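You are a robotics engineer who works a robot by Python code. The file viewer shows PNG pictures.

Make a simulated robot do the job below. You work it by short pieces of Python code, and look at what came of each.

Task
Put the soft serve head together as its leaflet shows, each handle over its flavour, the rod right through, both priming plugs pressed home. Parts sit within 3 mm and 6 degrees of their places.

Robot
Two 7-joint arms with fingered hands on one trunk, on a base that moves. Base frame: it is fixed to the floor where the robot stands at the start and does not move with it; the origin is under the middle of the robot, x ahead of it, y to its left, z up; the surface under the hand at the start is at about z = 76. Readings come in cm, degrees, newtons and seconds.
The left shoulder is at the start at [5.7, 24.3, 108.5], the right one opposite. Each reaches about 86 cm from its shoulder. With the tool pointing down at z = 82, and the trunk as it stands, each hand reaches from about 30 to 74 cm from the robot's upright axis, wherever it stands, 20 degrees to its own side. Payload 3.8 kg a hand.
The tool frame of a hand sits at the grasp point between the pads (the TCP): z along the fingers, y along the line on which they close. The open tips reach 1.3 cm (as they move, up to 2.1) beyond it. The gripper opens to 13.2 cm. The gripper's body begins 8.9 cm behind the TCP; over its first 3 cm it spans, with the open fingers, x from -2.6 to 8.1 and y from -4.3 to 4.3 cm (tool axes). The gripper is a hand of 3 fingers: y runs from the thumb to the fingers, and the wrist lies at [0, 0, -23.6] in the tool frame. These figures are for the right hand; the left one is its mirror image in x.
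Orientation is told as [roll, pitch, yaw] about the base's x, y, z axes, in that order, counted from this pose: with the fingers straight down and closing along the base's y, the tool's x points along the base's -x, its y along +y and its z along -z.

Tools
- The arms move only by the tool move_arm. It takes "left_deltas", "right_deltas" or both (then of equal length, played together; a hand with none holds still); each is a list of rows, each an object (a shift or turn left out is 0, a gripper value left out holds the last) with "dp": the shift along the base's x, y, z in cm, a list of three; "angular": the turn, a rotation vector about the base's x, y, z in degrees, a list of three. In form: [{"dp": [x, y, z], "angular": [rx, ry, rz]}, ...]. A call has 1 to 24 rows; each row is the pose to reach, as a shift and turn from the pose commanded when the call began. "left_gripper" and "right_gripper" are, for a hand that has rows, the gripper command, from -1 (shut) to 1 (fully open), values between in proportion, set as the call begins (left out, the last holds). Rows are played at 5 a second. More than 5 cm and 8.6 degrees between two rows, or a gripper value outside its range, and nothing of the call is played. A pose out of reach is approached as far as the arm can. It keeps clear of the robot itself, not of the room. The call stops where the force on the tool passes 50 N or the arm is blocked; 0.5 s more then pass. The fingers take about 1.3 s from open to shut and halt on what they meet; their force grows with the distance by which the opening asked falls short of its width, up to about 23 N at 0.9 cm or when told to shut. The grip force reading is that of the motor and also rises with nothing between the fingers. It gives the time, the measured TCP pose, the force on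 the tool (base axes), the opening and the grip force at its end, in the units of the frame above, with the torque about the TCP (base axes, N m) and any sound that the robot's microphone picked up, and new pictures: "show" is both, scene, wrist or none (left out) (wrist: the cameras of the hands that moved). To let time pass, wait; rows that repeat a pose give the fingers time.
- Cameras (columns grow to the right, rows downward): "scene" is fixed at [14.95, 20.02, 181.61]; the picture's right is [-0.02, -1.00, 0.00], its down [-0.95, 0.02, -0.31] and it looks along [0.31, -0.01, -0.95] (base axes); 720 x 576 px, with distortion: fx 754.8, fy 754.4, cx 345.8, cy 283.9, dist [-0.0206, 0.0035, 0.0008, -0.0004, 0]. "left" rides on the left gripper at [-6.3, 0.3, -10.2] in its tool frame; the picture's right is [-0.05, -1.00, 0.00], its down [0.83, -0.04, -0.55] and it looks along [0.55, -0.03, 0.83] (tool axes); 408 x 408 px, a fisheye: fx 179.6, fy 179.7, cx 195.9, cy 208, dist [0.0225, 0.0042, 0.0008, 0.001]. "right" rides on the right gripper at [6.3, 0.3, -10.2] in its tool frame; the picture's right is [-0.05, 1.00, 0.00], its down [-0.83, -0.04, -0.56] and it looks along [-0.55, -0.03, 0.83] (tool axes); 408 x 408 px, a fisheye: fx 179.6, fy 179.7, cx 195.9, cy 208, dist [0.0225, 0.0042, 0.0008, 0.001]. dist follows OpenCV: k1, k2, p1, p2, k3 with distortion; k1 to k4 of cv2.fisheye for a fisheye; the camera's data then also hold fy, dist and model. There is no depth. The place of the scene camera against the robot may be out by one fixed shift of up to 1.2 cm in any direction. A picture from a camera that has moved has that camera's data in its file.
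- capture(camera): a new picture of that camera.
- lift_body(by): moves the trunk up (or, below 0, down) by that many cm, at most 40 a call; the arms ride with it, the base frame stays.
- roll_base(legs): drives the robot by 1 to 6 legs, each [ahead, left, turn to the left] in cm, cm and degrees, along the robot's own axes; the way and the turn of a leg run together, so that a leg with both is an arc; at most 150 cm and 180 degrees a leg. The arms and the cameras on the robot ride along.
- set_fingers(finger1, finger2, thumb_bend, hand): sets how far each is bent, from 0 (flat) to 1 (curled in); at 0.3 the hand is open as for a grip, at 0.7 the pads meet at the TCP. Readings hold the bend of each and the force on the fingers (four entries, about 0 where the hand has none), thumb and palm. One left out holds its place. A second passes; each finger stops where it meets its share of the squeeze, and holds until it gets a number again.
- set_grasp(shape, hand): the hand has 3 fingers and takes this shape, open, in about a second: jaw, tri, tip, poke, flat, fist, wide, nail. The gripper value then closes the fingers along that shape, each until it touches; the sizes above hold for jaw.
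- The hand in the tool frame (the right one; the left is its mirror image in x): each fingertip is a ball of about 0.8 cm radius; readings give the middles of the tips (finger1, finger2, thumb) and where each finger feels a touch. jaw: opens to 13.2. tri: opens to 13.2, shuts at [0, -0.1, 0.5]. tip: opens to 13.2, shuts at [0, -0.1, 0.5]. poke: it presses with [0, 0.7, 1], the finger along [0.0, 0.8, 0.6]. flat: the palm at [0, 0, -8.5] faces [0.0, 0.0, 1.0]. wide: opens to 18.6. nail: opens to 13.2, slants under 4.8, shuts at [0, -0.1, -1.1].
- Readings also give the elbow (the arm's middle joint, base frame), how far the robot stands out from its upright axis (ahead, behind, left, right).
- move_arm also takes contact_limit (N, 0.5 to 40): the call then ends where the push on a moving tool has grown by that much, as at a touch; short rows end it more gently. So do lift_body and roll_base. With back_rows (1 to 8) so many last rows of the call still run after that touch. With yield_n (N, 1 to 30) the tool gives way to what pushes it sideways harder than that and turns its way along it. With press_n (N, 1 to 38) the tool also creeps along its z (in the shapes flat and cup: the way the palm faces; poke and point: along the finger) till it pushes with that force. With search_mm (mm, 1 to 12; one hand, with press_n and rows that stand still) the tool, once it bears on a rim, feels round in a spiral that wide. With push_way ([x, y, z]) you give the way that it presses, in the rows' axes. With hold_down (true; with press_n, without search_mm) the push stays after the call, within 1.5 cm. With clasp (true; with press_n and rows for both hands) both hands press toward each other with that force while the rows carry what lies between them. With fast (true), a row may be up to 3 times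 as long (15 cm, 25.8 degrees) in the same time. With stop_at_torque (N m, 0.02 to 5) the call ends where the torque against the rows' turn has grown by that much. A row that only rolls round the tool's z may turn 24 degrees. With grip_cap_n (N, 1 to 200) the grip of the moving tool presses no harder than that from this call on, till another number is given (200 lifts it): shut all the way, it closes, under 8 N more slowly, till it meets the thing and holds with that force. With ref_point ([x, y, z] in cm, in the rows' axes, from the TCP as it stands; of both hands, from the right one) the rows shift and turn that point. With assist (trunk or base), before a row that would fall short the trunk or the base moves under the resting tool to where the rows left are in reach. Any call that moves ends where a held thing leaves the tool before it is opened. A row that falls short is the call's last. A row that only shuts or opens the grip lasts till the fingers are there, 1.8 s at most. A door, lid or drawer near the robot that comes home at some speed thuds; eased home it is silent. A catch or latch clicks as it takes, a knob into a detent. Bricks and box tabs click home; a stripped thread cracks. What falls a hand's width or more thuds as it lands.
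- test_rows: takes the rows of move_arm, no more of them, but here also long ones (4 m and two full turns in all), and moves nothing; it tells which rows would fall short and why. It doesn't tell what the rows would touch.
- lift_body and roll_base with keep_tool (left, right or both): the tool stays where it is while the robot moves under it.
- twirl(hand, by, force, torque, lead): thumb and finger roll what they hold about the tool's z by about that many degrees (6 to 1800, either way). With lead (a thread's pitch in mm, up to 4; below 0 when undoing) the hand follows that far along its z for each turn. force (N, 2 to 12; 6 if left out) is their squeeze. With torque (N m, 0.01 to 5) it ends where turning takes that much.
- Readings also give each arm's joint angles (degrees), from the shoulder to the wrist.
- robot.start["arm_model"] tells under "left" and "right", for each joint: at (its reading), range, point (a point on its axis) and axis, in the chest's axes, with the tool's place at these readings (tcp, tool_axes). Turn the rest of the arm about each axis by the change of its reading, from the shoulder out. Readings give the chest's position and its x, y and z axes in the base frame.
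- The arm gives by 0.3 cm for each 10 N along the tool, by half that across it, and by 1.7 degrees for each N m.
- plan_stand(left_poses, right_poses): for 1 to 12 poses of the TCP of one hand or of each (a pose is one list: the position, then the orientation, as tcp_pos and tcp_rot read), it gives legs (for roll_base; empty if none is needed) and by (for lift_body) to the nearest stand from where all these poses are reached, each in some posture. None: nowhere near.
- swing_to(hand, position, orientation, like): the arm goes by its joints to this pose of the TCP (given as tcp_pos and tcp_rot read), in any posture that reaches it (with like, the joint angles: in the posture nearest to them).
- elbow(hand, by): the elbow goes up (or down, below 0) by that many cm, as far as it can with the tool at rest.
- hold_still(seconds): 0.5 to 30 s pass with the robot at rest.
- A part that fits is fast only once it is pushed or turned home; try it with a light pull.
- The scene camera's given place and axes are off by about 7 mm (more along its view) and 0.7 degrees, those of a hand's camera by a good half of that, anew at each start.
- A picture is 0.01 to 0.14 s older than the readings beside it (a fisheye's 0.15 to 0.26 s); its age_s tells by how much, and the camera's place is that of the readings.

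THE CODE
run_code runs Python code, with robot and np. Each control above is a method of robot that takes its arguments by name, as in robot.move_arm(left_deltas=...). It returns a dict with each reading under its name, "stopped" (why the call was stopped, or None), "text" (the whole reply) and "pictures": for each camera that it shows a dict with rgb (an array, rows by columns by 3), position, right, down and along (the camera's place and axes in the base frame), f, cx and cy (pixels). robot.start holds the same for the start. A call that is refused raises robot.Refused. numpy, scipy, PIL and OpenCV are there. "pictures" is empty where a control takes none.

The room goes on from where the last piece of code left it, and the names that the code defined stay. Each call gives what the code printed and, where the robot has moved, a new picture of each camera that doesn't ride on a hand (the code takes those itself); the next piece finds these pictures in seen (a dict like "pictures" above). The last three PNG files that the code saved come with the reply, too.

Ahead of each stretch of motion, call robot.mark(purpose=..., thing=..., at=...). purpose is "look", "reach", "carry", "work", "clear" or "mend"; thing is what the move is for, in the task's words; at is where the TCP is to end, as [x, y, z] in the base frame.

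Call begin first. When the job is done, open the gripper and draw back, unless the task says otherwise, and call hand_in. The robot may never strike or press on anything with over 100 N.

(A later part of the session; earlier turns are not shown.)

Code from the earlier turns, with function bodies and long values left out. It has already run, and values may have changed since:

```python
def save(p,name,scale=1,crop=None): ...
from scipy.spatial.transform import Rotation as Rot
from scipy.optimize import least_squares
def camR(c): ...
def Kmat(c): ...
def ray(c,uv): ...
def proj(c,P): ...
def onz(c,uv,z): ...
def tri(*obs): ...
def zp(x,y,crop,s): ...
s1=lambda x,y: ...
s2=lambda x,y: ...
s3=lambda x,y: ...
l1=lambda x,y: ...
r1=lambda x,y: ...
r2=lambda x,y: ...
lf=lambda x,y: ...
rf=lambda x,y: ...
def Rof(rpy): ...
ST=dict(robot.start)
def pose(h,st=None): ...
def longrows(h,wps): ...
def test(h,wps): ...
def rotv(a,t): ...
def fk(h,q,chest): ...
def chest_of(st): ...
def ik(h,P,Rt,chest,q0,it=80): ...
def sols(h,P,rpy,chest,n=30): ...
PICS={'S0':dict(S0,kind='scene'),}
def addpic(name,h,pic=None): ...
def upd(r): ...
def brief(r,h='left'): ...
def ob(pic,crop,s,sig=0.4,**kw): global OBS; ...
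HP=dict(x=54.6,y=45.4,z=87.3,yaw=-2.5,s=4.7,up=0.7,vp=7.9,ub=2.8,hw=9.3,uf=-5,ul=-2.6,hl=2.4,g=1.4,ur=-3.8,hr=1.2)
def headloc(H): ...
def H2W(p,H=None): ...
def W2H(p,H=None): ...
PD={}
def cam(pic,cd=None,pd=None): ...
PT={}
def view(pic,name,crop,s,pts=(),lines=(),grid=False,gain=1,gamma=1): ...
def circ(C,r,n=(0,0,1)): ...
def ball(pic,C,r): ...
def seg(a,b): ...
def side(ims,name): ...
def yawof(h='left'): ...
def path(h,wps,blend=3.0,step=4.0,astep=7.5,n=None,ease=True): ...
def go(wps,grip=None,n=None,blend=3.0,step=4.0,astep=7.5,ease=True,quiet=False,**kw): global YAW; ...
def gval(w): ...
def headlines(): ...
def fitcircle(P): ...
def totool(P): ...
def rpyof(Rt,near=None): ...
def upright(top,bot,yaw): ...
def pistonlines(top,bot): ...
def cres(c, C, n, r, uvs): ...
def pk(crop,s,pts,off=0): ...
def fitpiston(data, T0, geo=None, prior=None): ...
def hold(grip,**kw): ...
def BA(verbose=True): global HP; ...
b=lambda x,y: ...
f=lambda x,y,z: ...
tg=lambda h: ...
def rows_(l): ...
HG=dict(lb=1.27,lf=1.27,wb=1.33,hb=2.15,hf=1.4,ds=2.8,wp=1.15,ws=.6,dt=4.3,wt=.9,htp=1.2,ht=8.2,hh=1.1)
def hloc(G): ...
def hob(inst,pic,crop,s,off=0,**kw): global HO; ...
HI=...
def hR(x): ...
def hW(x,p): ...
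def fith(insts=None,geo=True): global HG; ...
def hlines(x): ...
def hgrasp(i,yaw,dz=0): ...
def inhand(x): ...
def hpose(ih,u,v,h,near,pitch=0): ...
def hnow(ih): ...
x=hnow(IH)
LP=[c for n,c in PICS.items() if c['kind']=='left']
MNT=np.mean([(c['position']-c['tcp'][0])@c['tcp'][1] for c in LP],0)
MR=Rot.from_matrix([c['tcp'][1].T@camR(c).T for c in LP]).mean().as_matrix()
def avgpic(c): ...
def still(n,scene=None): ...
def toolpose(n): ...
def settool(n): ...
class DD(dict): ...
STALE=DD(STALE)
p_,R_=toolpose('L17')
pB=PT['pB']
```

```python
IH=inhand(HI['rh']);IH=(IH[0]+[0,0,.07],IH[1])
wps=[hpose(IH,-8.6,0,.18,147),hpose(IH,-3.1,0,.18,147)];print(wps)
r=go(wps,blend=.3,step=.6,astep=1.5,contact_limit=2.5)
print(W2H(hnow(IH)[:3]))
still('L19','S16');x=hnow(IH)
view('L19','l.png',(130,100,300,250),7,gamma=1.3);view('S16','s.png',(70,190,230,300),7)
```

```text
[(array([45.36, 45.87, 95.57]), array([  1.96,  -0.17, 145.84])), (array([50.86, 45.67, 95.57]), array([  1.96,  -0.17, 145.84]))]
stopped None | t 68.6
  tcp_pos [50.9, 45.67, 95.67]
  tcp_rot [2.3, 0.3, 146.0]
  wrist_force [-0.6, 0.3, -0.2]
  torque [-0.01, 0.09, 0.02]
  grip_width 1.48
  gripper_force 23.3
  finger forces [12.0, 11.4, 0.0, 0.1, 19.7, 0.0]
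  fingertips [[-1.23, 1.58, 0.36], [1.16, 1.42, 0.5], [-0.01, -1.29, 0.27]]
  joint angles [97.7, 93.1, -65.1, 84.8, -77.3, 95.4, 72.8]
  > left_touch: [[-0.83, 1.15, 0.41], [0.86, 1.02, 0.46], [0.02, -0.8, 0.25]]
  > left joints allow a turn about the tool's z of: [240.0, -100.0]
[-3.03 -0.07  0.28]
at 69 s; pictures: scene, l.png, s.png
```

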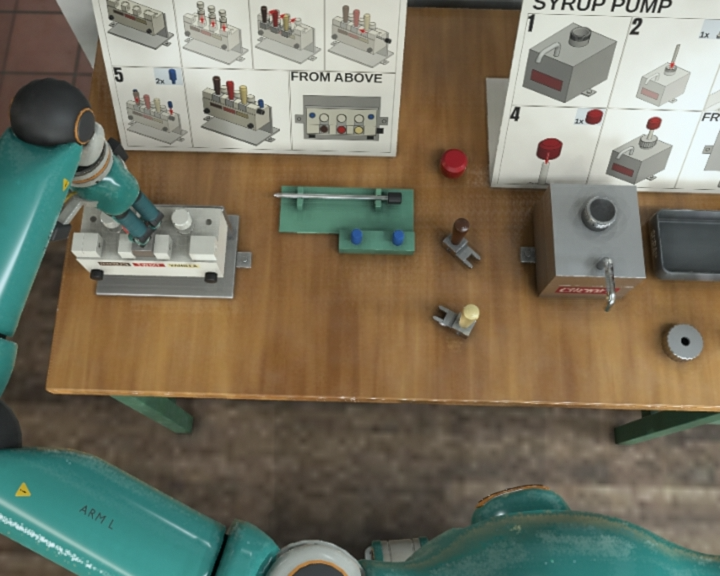

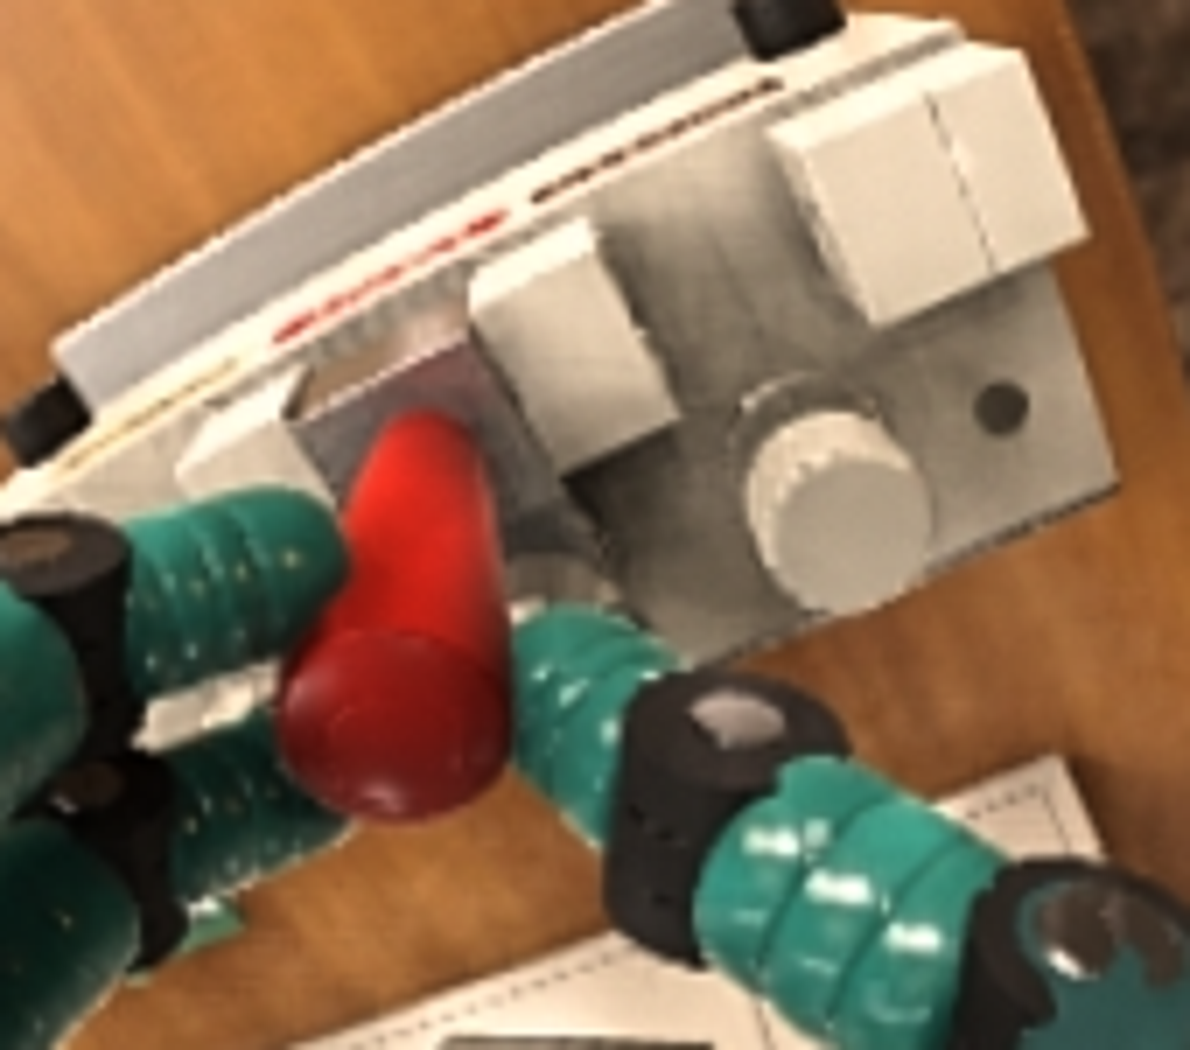

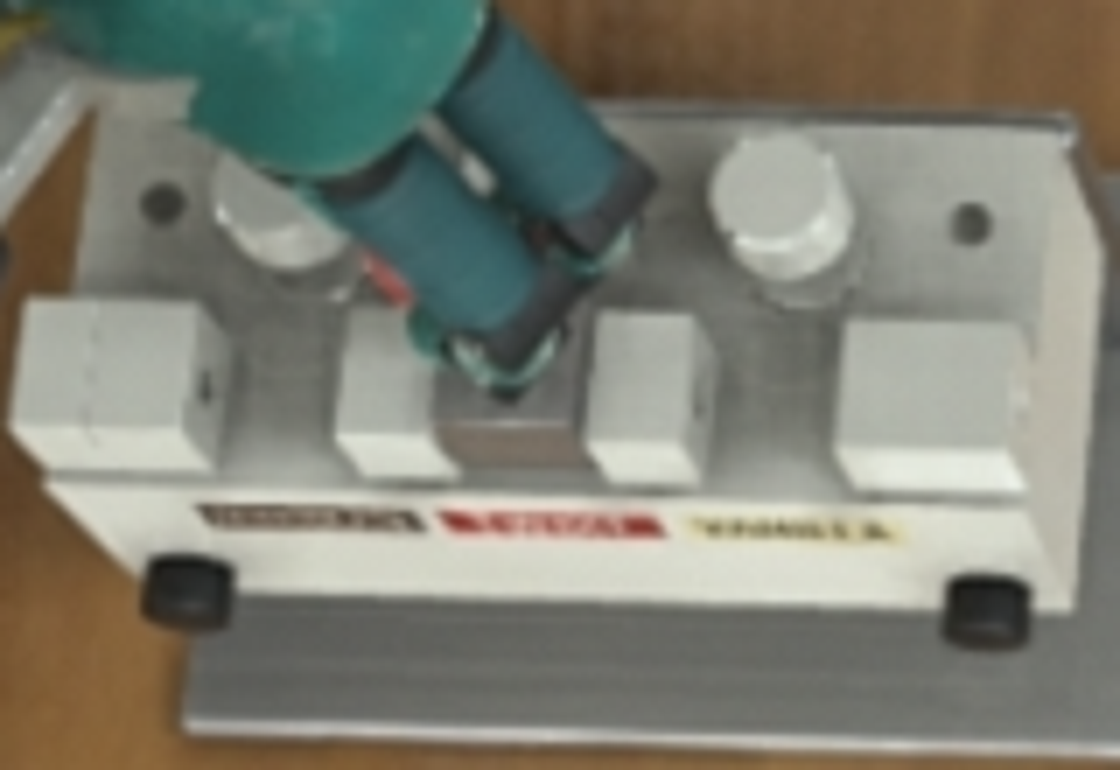

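```python
ob('L19',(130,100),7,pl=(1001,409),l0FL=(1021,55),l0BL=(1088,235),l0BR=(880,326),l0FR=(802,148),TBL=(1116,478),l1BL=(680,417),l1BR=(562,474),l1FR=(471,317),l1FL=(598,258),b0FR=(768,129))
BA(False);settool('L19')
side([view('L19',None,(160,130,230,225),10,gamma=1.),view('S16',None,(115,230,165,270),10)],'l.png')
```

```text
{'x': 53.68, 'y': 45.24, 'z': 87.77, 'yaw': -2.09, 's': 4.6, 'up': 0.69, 'vp': 7.7, 'ub': 2.69, 'hw': 9.17, 'uf': -4.69, 'ul': -2.15, 'hl': 2.19, 'g': 1.43, 'ur': -3.42, 'hr': 1.12} sd [0.03 0.03 0.14 0.09]
[ 0.27  0.16  0.19 -0.27 -0.22  0.08] [0.03 0.08 0.11 0.08 0.07 0.08] [-0.06 -0.06  0.65 -0.29  0.09 -0.54]
tool by picture [50.87 45.67 95.73] [  2.25   0.24 145.94] read [50.89, 45.66, 95.67] [2.3, 0.3, 146.0]
at 69 s; pictures: l.png
```

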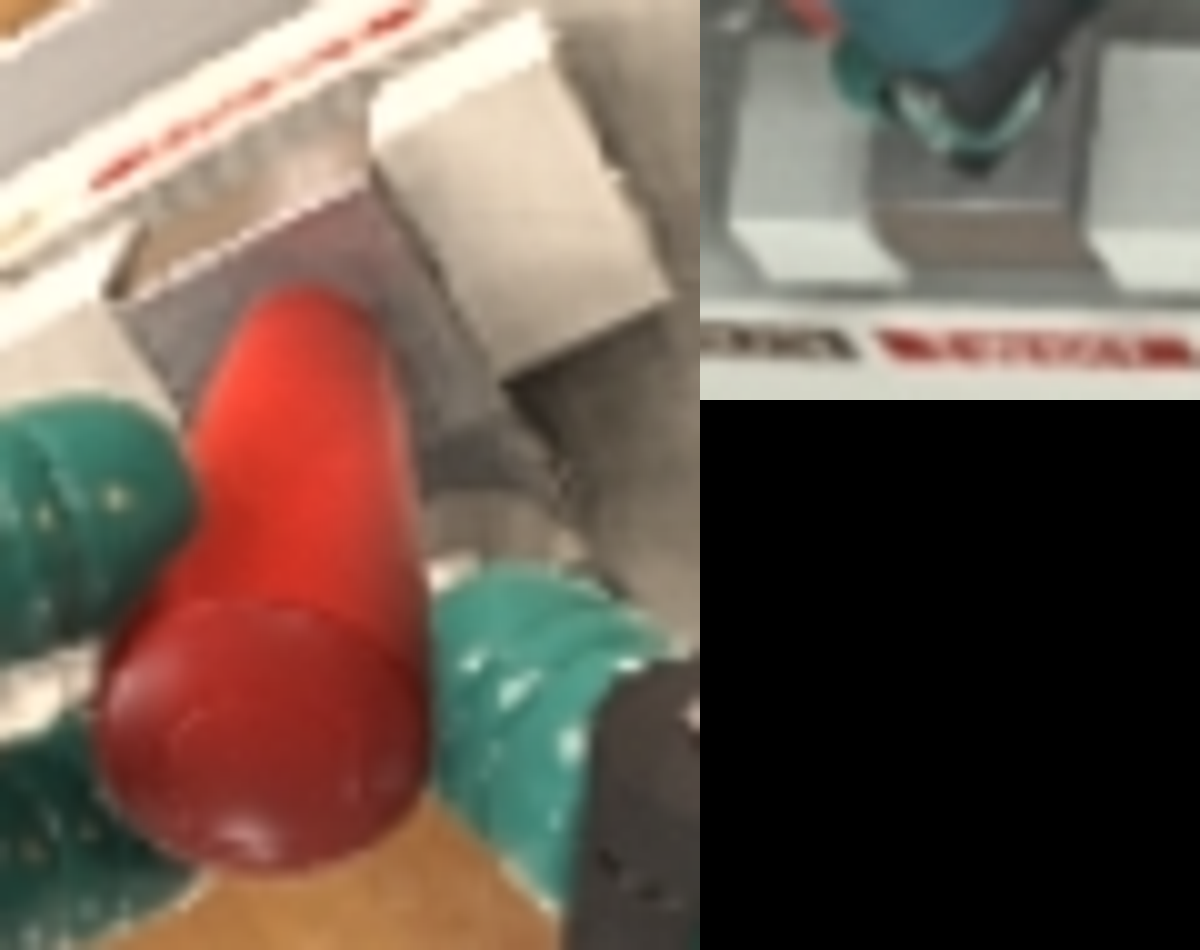

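```python
hob('ri','L19',(160,130),10,BL=(370,185),BR=(118,312),top=(262,740),FL=(500,410))
hob('ri','S16',(115,230),10,700,BR=(1066,209),bR=(1090,270),BL=(870,203))
HI['ri']=hnow(IH);fith(['ri'],False)
print('in head',W2H(HI['ri'][:3]),HI['ri'][3:5],HI['ri'][5]-HP['yaw'],'hole',W2H(hW(HI['ri'],[0,0,1.12])),'pred',W2H(hnow(IH)[:3]))
side([view('L19',None,(160,130,230,225),10,[],hlines(HI['ri'])),view('S16',None,(115,230,165,270),10,[],hlines(HI['ri']))],'l.png')
```

```text
ri [50.37 45.35 88.25 -0.49  1.09 -2.61] sd [0.03 0.03 0.08 0.4  0.35 0.73]
rms 0.5044559650620097 [(('ri', 'S16', 'bR'), [1.5, -0.2])]
in head [-3.3  -0.01  0.47] [-0.49  1.09] -0.5206774119570445 hole [-3.28 -0.    1.59] pred [-3.09 -0.04  0.35]
at 69 s; pictures: l.png
```

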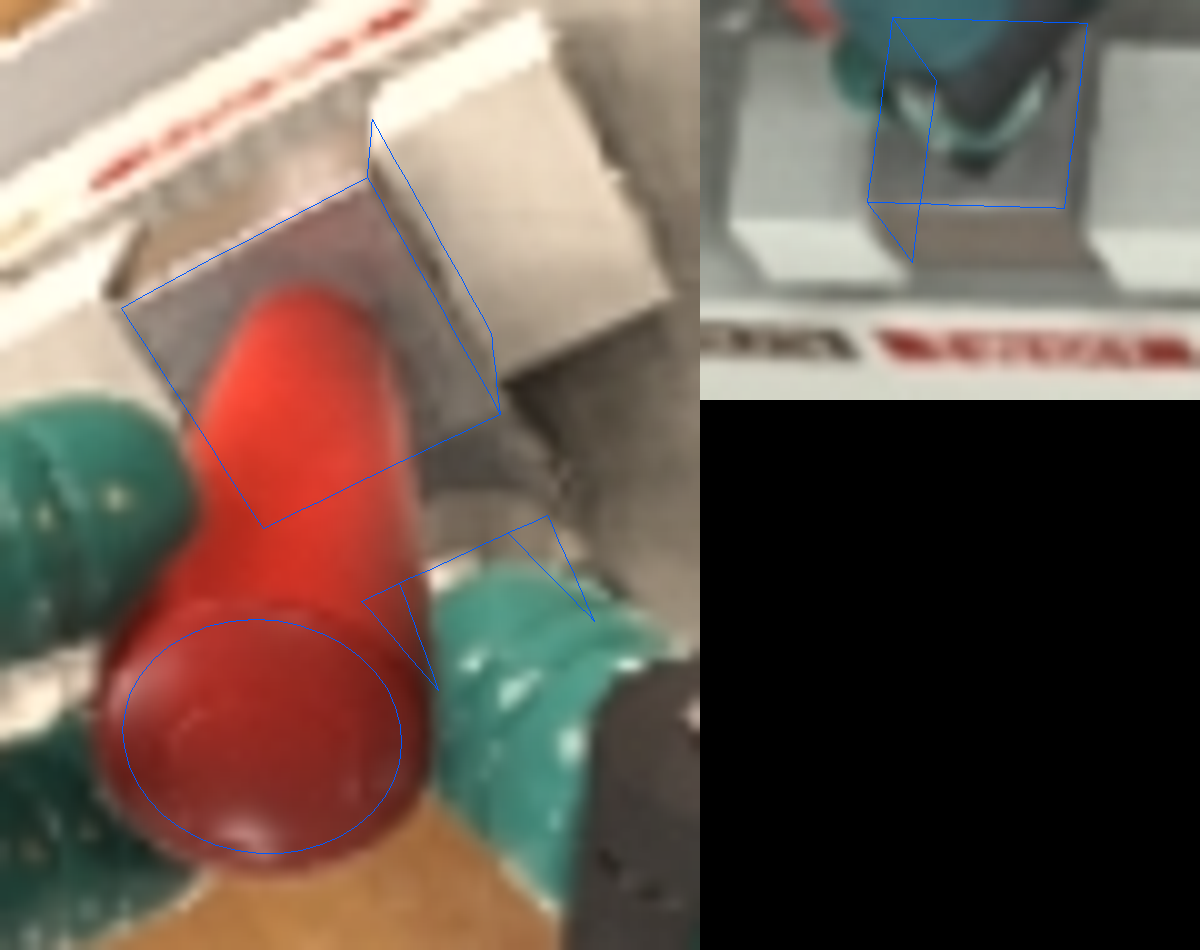

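```python
U=rotv([0,0,1],np.radians(HP['yaw']))
d=U@[-.27,0,0]
r=upd(robot.move_arm(left_deltas=rows_([d+[0,0,-.15],d+[0,0,-.35],d+[0,0,-.5],d+[0,0,-.65]]),contact_limit=3));brief(r)
still('L20','S17')
side([view('L20',None,(160,130,230,225),10,gamma=1.),view('S17',None,(115,230,165,270),10)],'l.png');view('L20','l2.png',(130,100,300,250),7,[],headlines())
```

```text
stopped stopped in row 4 (left hand): the force on the tool changed by as much as was asked; the commanded pose now lies on the row's line, as far along as the tool got | t 70.7
  tcp_pos [50.54, 45.59, 95.34]
  tcp_rot [2.1, 0.3, 146.0]
  wrist_force [-0.2, 0.2, 0.6]
  torque [0.03, -0.02, -0.02]
  grip_width 1.51
  gripper_force 22.7
  finger forces [12.5, 11.8, 0.1, 0.1, 20.8, 0.0]
  fingertips [[-1.23, 1.58, 0.36], [1.2, 1.39, 0.35], [-0.01, -1.29, 0.27]]
  joint angles [97.0, 93.7, -65.1, 85.8, -77.2, 94.6, 73.1]
  > left_touch: [[-0.81, 1.23, 0.49], [0.76, 1.01, 0.32], [-0.01, -0.75, 0.29]]
  > left joints allow a turn about the tool's z of: [240.0, -100.0]
  > stopped in row 4 (left hand): the force on the tool changed by as much as was asked; the commanded pose now lies on the row's line, as far along as the tool got
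at 71 s; pictures: scene, l.png, l2.png
```

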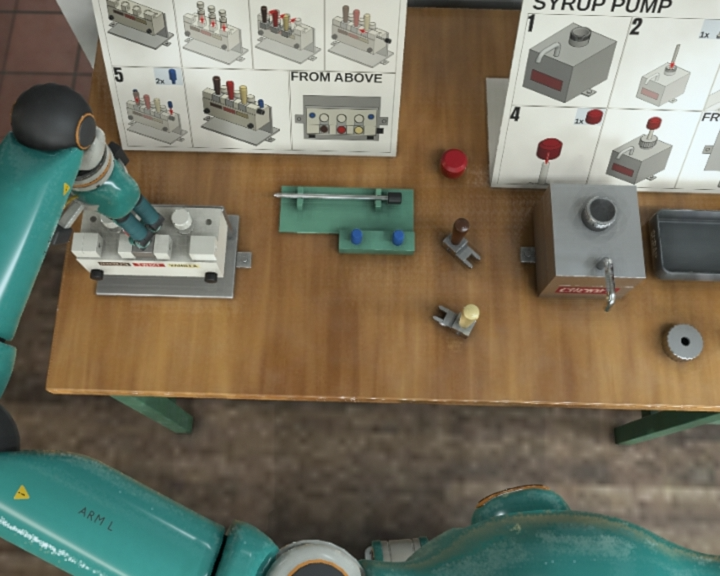

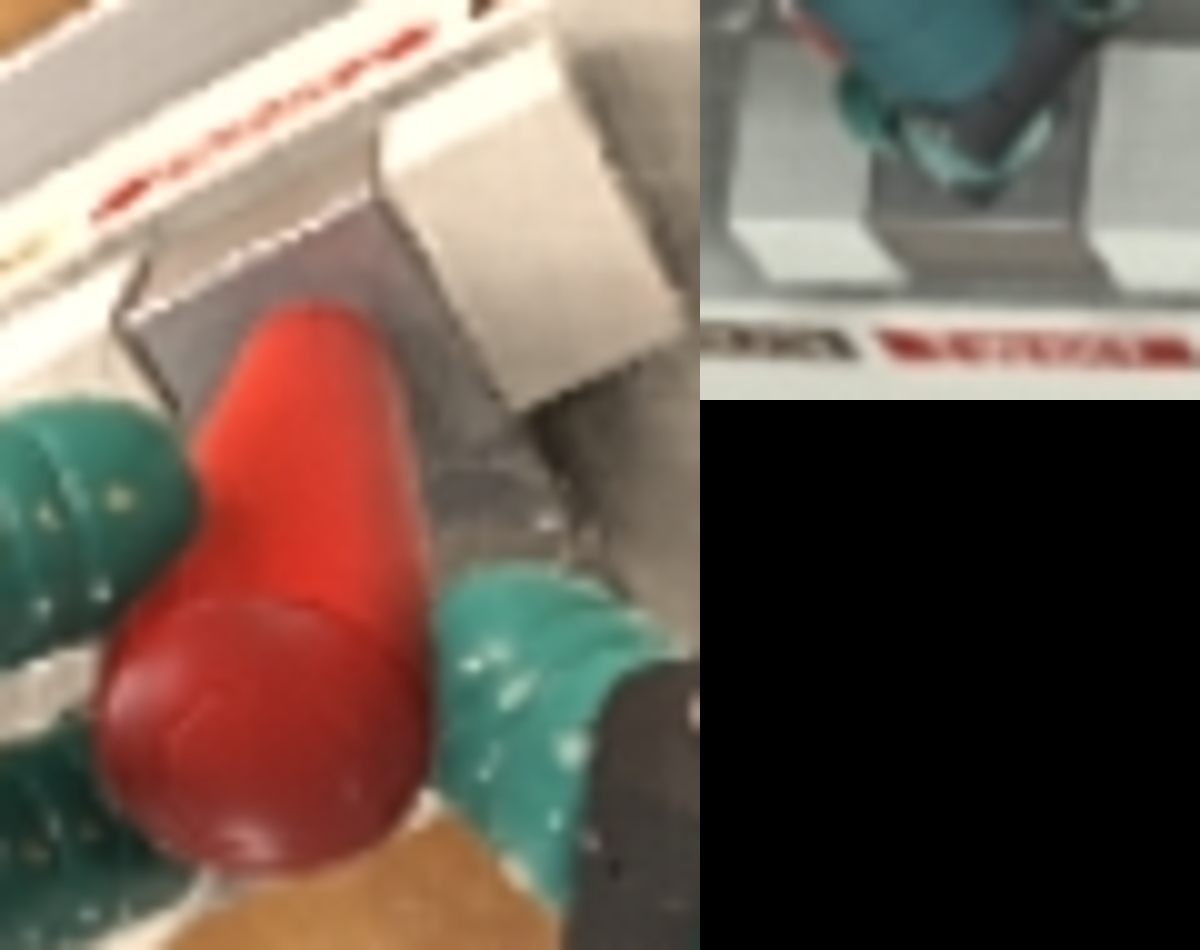

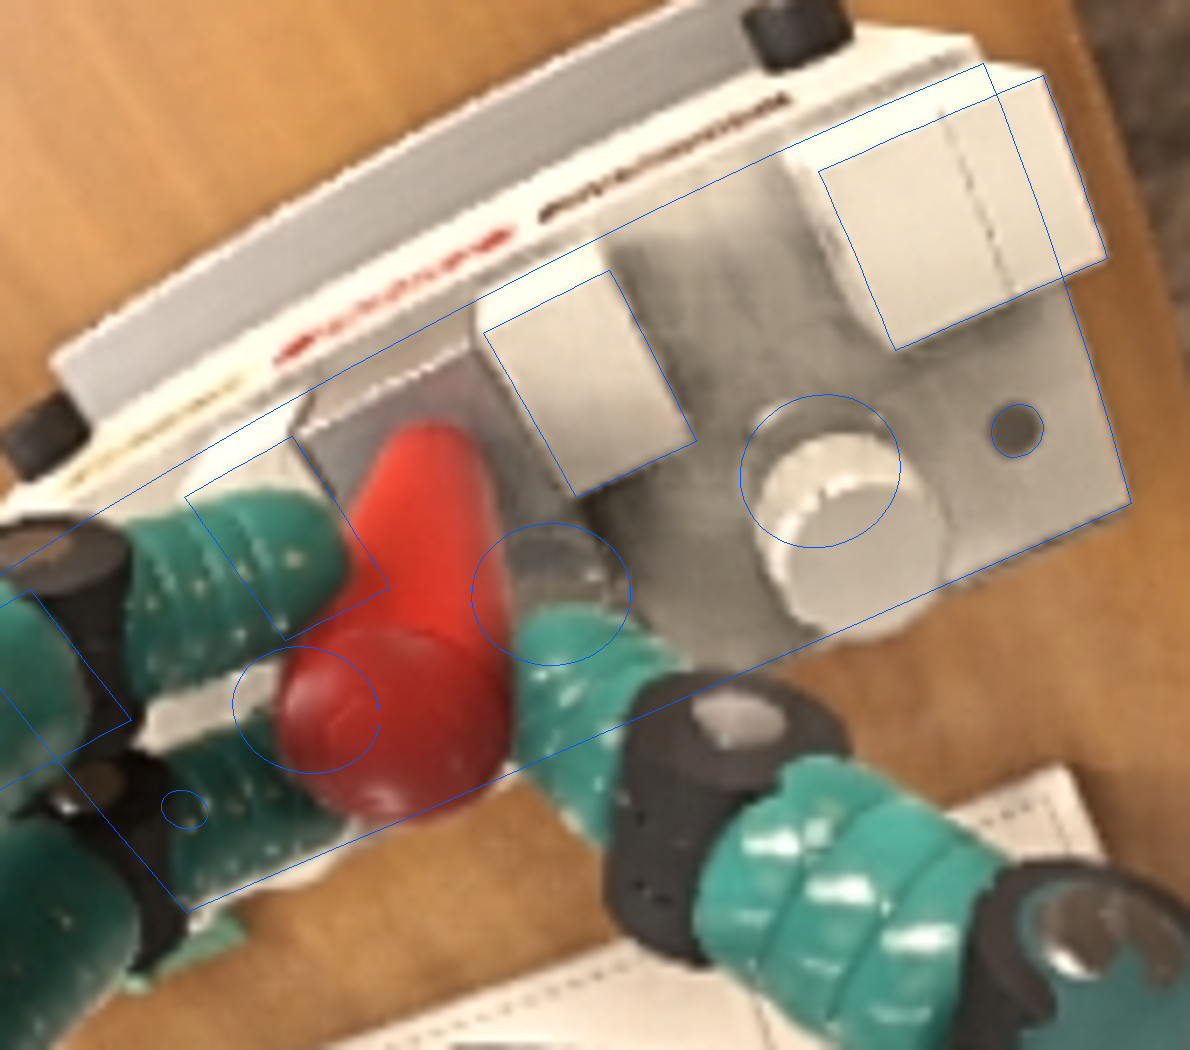

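```python
fith(['yel','brown'],False)
p,_=pose('left');g=hgrasp('yel',150,3.6);print(g)
robot.mark(purpose='clear',thing='red handle',at=[float(p[0]),float(p[1]),99.5])
hold(gval(4.6))
robot.mark(purpose='reach',thing='yellow handle',at=[float(v) for v in hgrasp('yel',150)])
wps=[([p[0],p[1],100.5],[1,0,146]),([g[0],g[1],94],150),(g,150)]
r=go(wps,blend=2.5,step=4.3)
still('L21','S18')
view('L21','l.png',(150,110,270,230),9,[],hlines(HI['yel']));view('S18','s.png',(70,190,230,300),7)
```

```text
yel [42.12  2.71 76.37  0.01 -0.01 60.07] sd [0.01 0.02 0.03 0.05 0.05 0.41]
brown [  54.54    3.24   76.35    0.01    0.   -135.69] sd [0.02 0.02 0.04 0.05 0.05 0.39]
rms 0.3206117931476573 [(('yel', 'S1', 'HL'), [1.1, -0.2])]
[42.27  3.07 87.62]
stopped None | t 76.0
  tcp_pos [42.5, 2.96, 87.68]
  tcp_rot [0.1, -0.1, 149.7]
  wrist_force [0.4, 0.7, 0.9]
  torque [0.03, 0.02, 0.03]
  grip_width 4.65
  gripper_force 0.0
  finger forces [0.0, 0.0, 0.0, 0.0, 0.1, 0.0]
  fingertips [[-1.23, 3.17, 0.52], [1.18, 2.99, 0.53], [0.02, -3.25, 0.39]]
  joint angles [108.7, 45.6, -72.4, 111.1, -88.1, 90.0, 148.9]
  > left joints allow a turn about the tool's z of: [320.0, -20.0]
at 76 s; pictures: scene, l.png, s.png
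```

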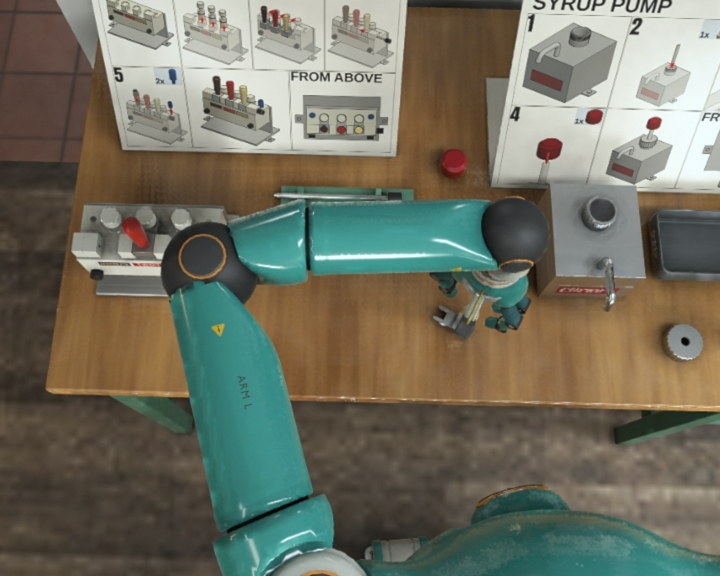

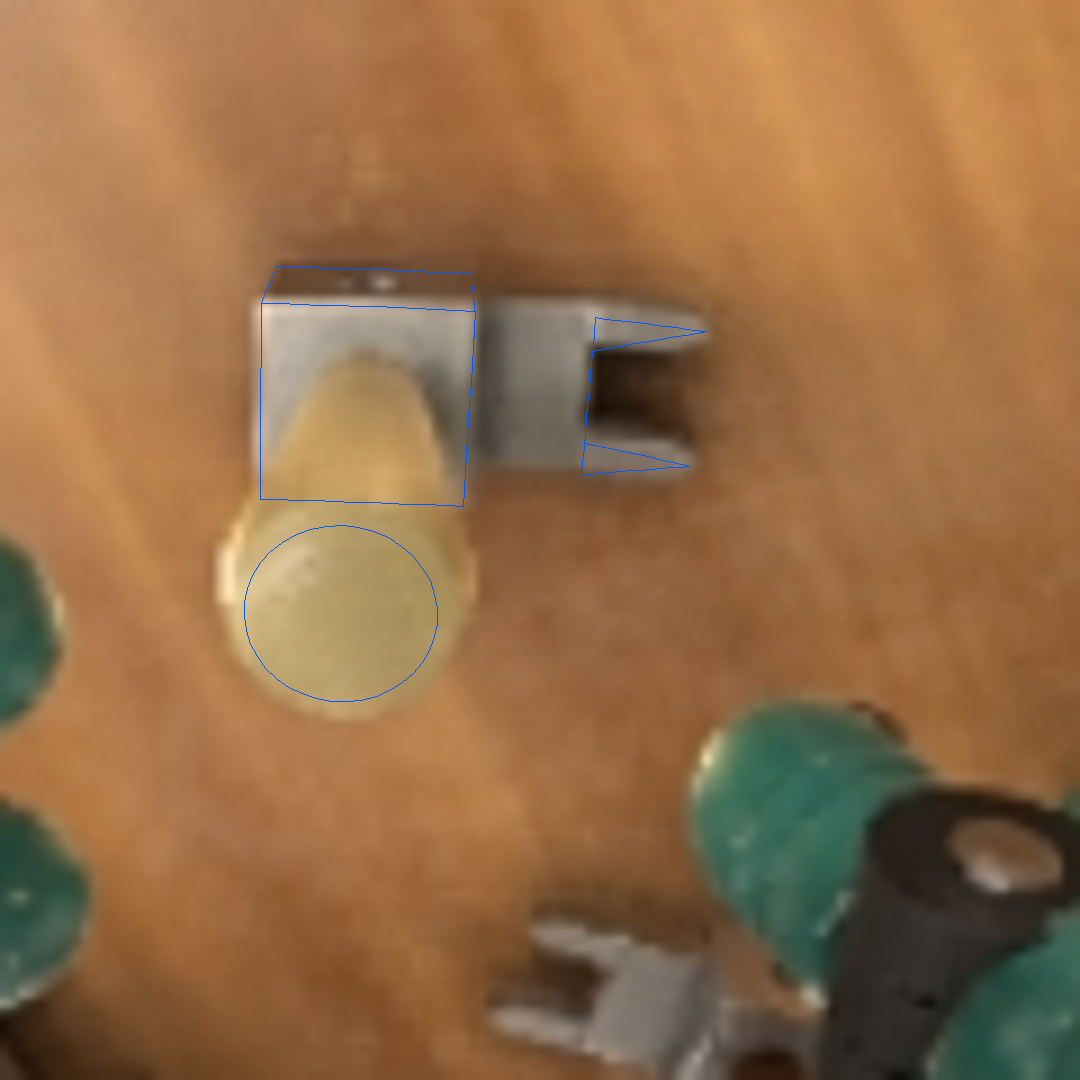

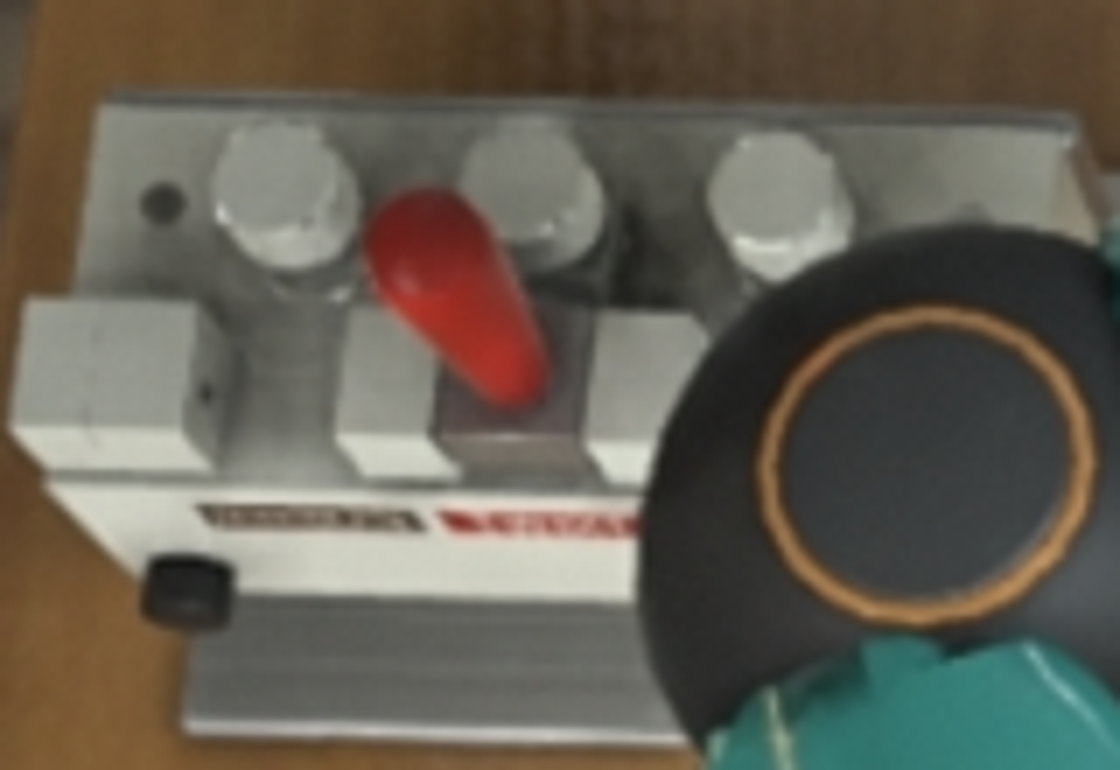

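```python
hob('yel','L21',(150,110),9,BL=(258,299),FL=(478,308),TL=(709,329),TR=(694,467),SL=(594,350),SR=(584,437),top=(343,617),HL=(374,284))
fith(['yel'],False);settool('L21')
def hgrasp(i,yaw,dz=0): return hW(HI[i],[0,0,HG['ht']])-Rof([0,0,yaw])@[0.08,.5,-.8]+[0,0,dz]
r=go([(hgrasp('yel',150),150)],step=2.5,quiet=True)
r=hold(-1)
still('L22','S19');brief(ST)
view('L22','l.png',(150,110,270,230),9,[],hlines(HI['yel']));view('L22','l2.png',(150,110,270,230),9);view('S19','s.png',(420,280,510,350),10)
```

```text
yel [42.12  2.73 76.35  0.01 -0.   60.14] sd [0.01 0.01 0.03 0.05 0.05 0.29]
rms 0.3436330068081603 []
tool by picture [42.48  3.08 87.63] [  0.16  -0.17 149.69] read [42.48, 2.97, 87.68] [0.1, -0.1, 149.7]
stopped None | t 80.1
  tcp_pos [42.16, 3.16, 84.0]
  tcp_rot [0.1, -0.3, 150.3]
  wrist_force [0.5, -1.0, 0.2]
  torque [-0.01, -0.02, 0.0]
  grip_width 1.58
  gripper_force 15.8
  finger forces [5.8, 8.5, 0.0, 0.0, 12.9, 0.0]
  fingertips [[-1.18, 1.42, 0.4], [1.22, 1.65, 0.55], [0.0, -1.39, 0.27]]
  joint angles [105.2, 44.9, -74.8, 111.5, -92.4, 87.5, 149.7]
  > left_mean force: [0.01, -0.32, 0.11]
  > left_touch: [[-0.7, 1.07, 0.45], [0.89, 1.23, 0.36], [0.05, -0.86, 0.28]]
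  > right_mean force: [-0.21, 0.27, -0.16]
at 80 s; pictures: scene, l.png, l2.png, s.png
```

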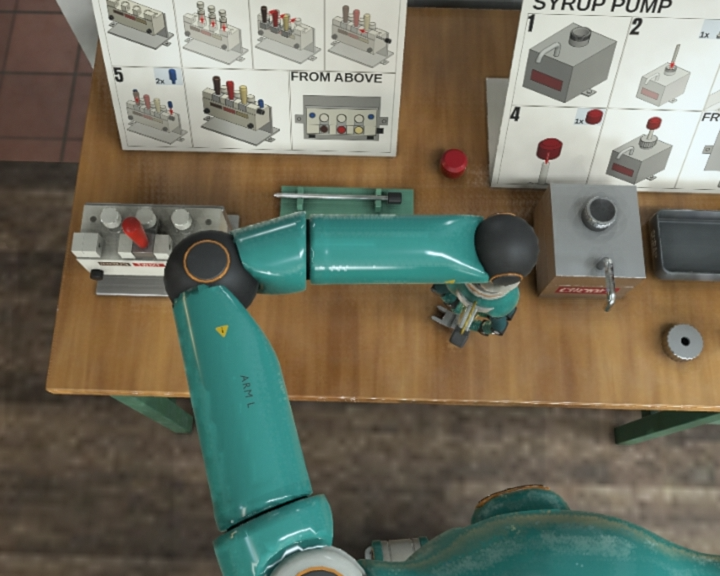

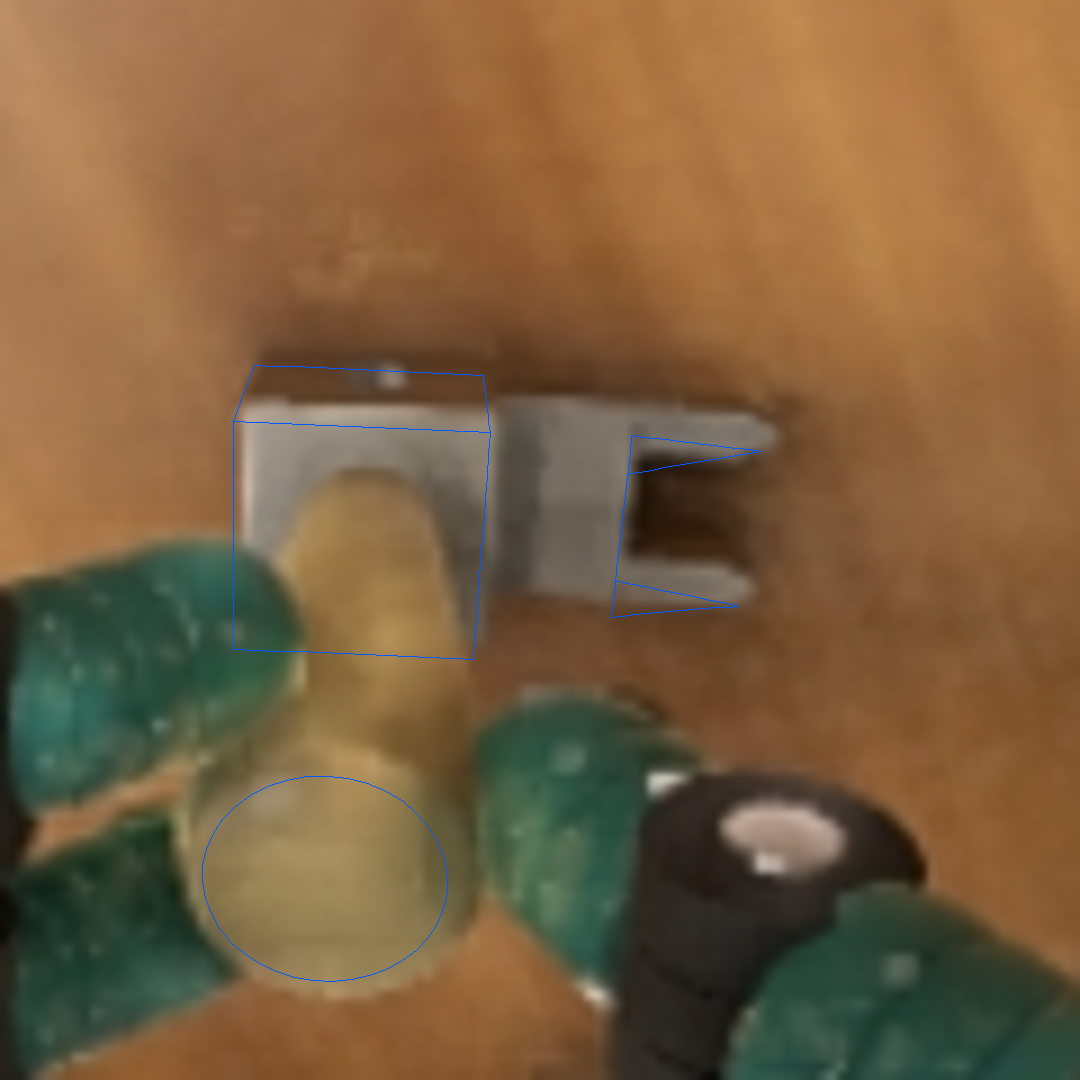

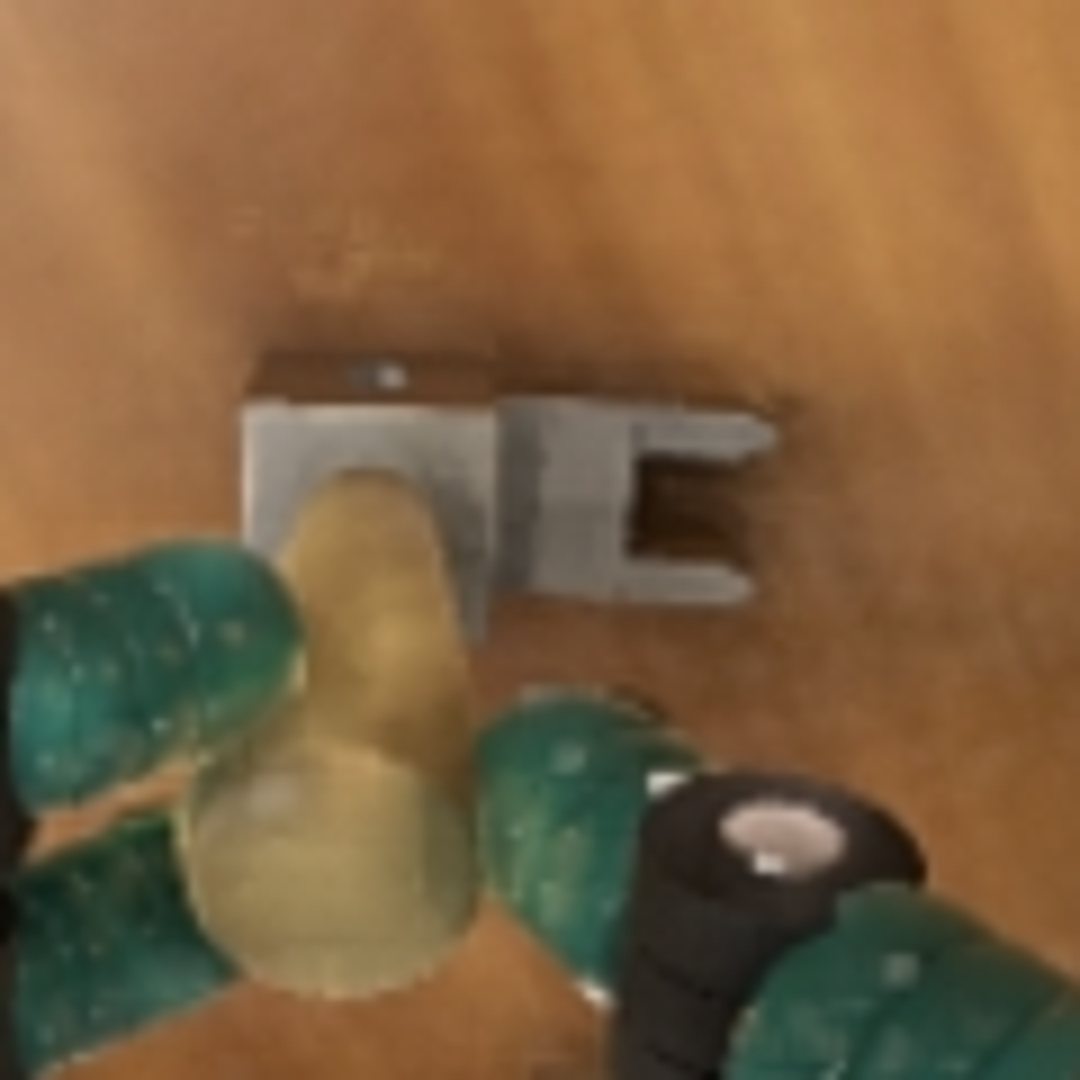

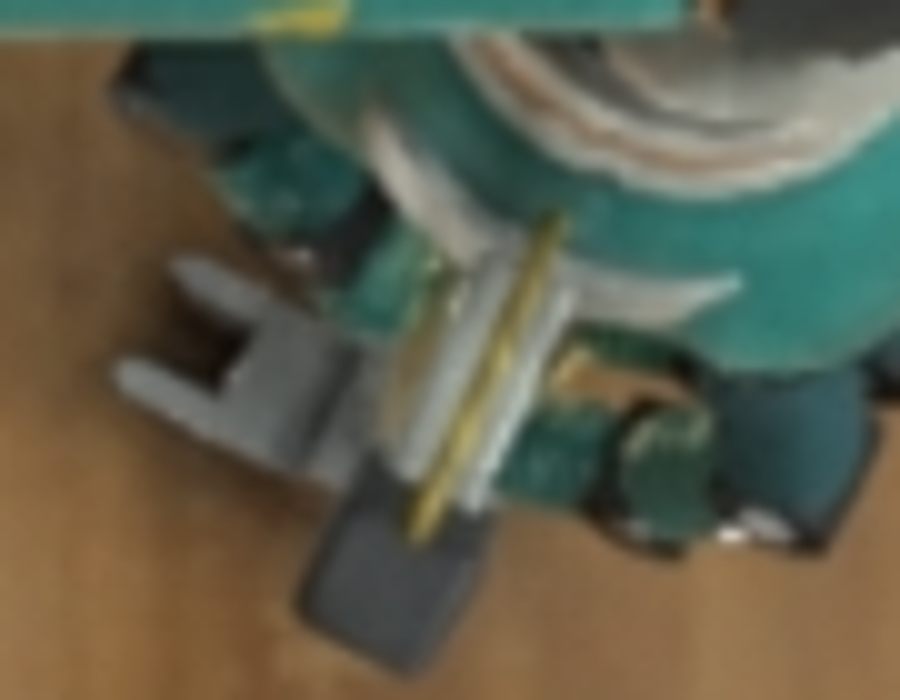

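```python
settool('L22')
hob('yg','L22',(150,110),9,BL=(243,402),FL=(498,408),FR=(484,642),TL=(779,437),TR=(754,587),SL=(637,454),SR=(623,559),top=(330,886),HL=(376,376))
hob('yg','S19',(420,280),10,TL=(112,372),TR=(172,262))
HI['yg']=HI['yel'].copy();fith(['yg'],False)
IH=inhand(HI['yg']);print(IH);IH[0][2]=ST['left_tcp_pos'][2]-76.3;print(IH[0])
s_=HP['s'];tgt,e=hpose(IH,-9.6,-s_,.4,88);print(tgt,e)
p,_=pose('left')
wps=[([p[0],p[1]+1,93],150),([tgt[0]-1.5,tgt[1]-8,96.3],[e[0],e[1],e[2]+5]),(tgt,e)]
robot.mark(purpose='carry',thing='yellow handle onto the right piston (vanilla)',at=[float(v) for v in hpose(IH,-3.42,-s_,0,88)[0]])
r=go(wps,blend=4,step=4.3)
still('L23','S20')
view('L23','l.png',(150,40,310,260),5.5,[],hlines(hnow(IH))+headlines());view('L23','l2.png',(150,40,310,260),5.5,gamma=1.3);view('S20','s.png',(110,200,240,320),8)
```

```text
tool by picture [42.14  3.21 83.93] [  0.1   -0.3  150.24] read [42.16, 3.16, 84.0] [0.1, -0.3, 150.3]
yg [41.9   2.99 76.4   1.54  1.53 59.79] sd [0.04 0.02 0.12 0.38 0.36 0.41]
rms 0.38987894279969715 []
(array([-0.06,  0.3 ,  7.53]), array([[ 0.01, -1.  ,  0.03],
       [-1.  , -0.01,  0.01],
       [-0.01, -0.03, -1.  ]]))
[-0.06  0.3   7.63]
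[44.31 41.15 95.8 ] [ 0.68  1.79 88.37]
stopped None | t 83.3
  tcp_pos [44.41, 41.18, 95.99]
  tcp_rot [0.6, 2.1, 88.5]
  wrist_force [-0.2, 0.2, -0.4]
  torque [-0.03, 0.0, 0.01]
  grip_width 1.49
  gripper_force 23.4
  finger forces [8.6, 12.4, 0.1, 0.0, 19.0, 0.0]
  fingertips [[-1.22, 1.34, 0.46], [1.22, 1.65, 0.55], [0.0, -1.39, 0.27]]
  joint angles [90.0, 102.6, -57.3, 106.0, -73.0, 91.8, 27.1]
  > left_touch: [[-0.71, 0.99, 0.42], [0.84, 1.21, 0.37], [-0.01, -0.78, 0.3]]
  > left joints allow a turn about the tool's z of: [200.0, -140.0]
at 84 s; pictures: scene, l.png, l2.png, s.png
```

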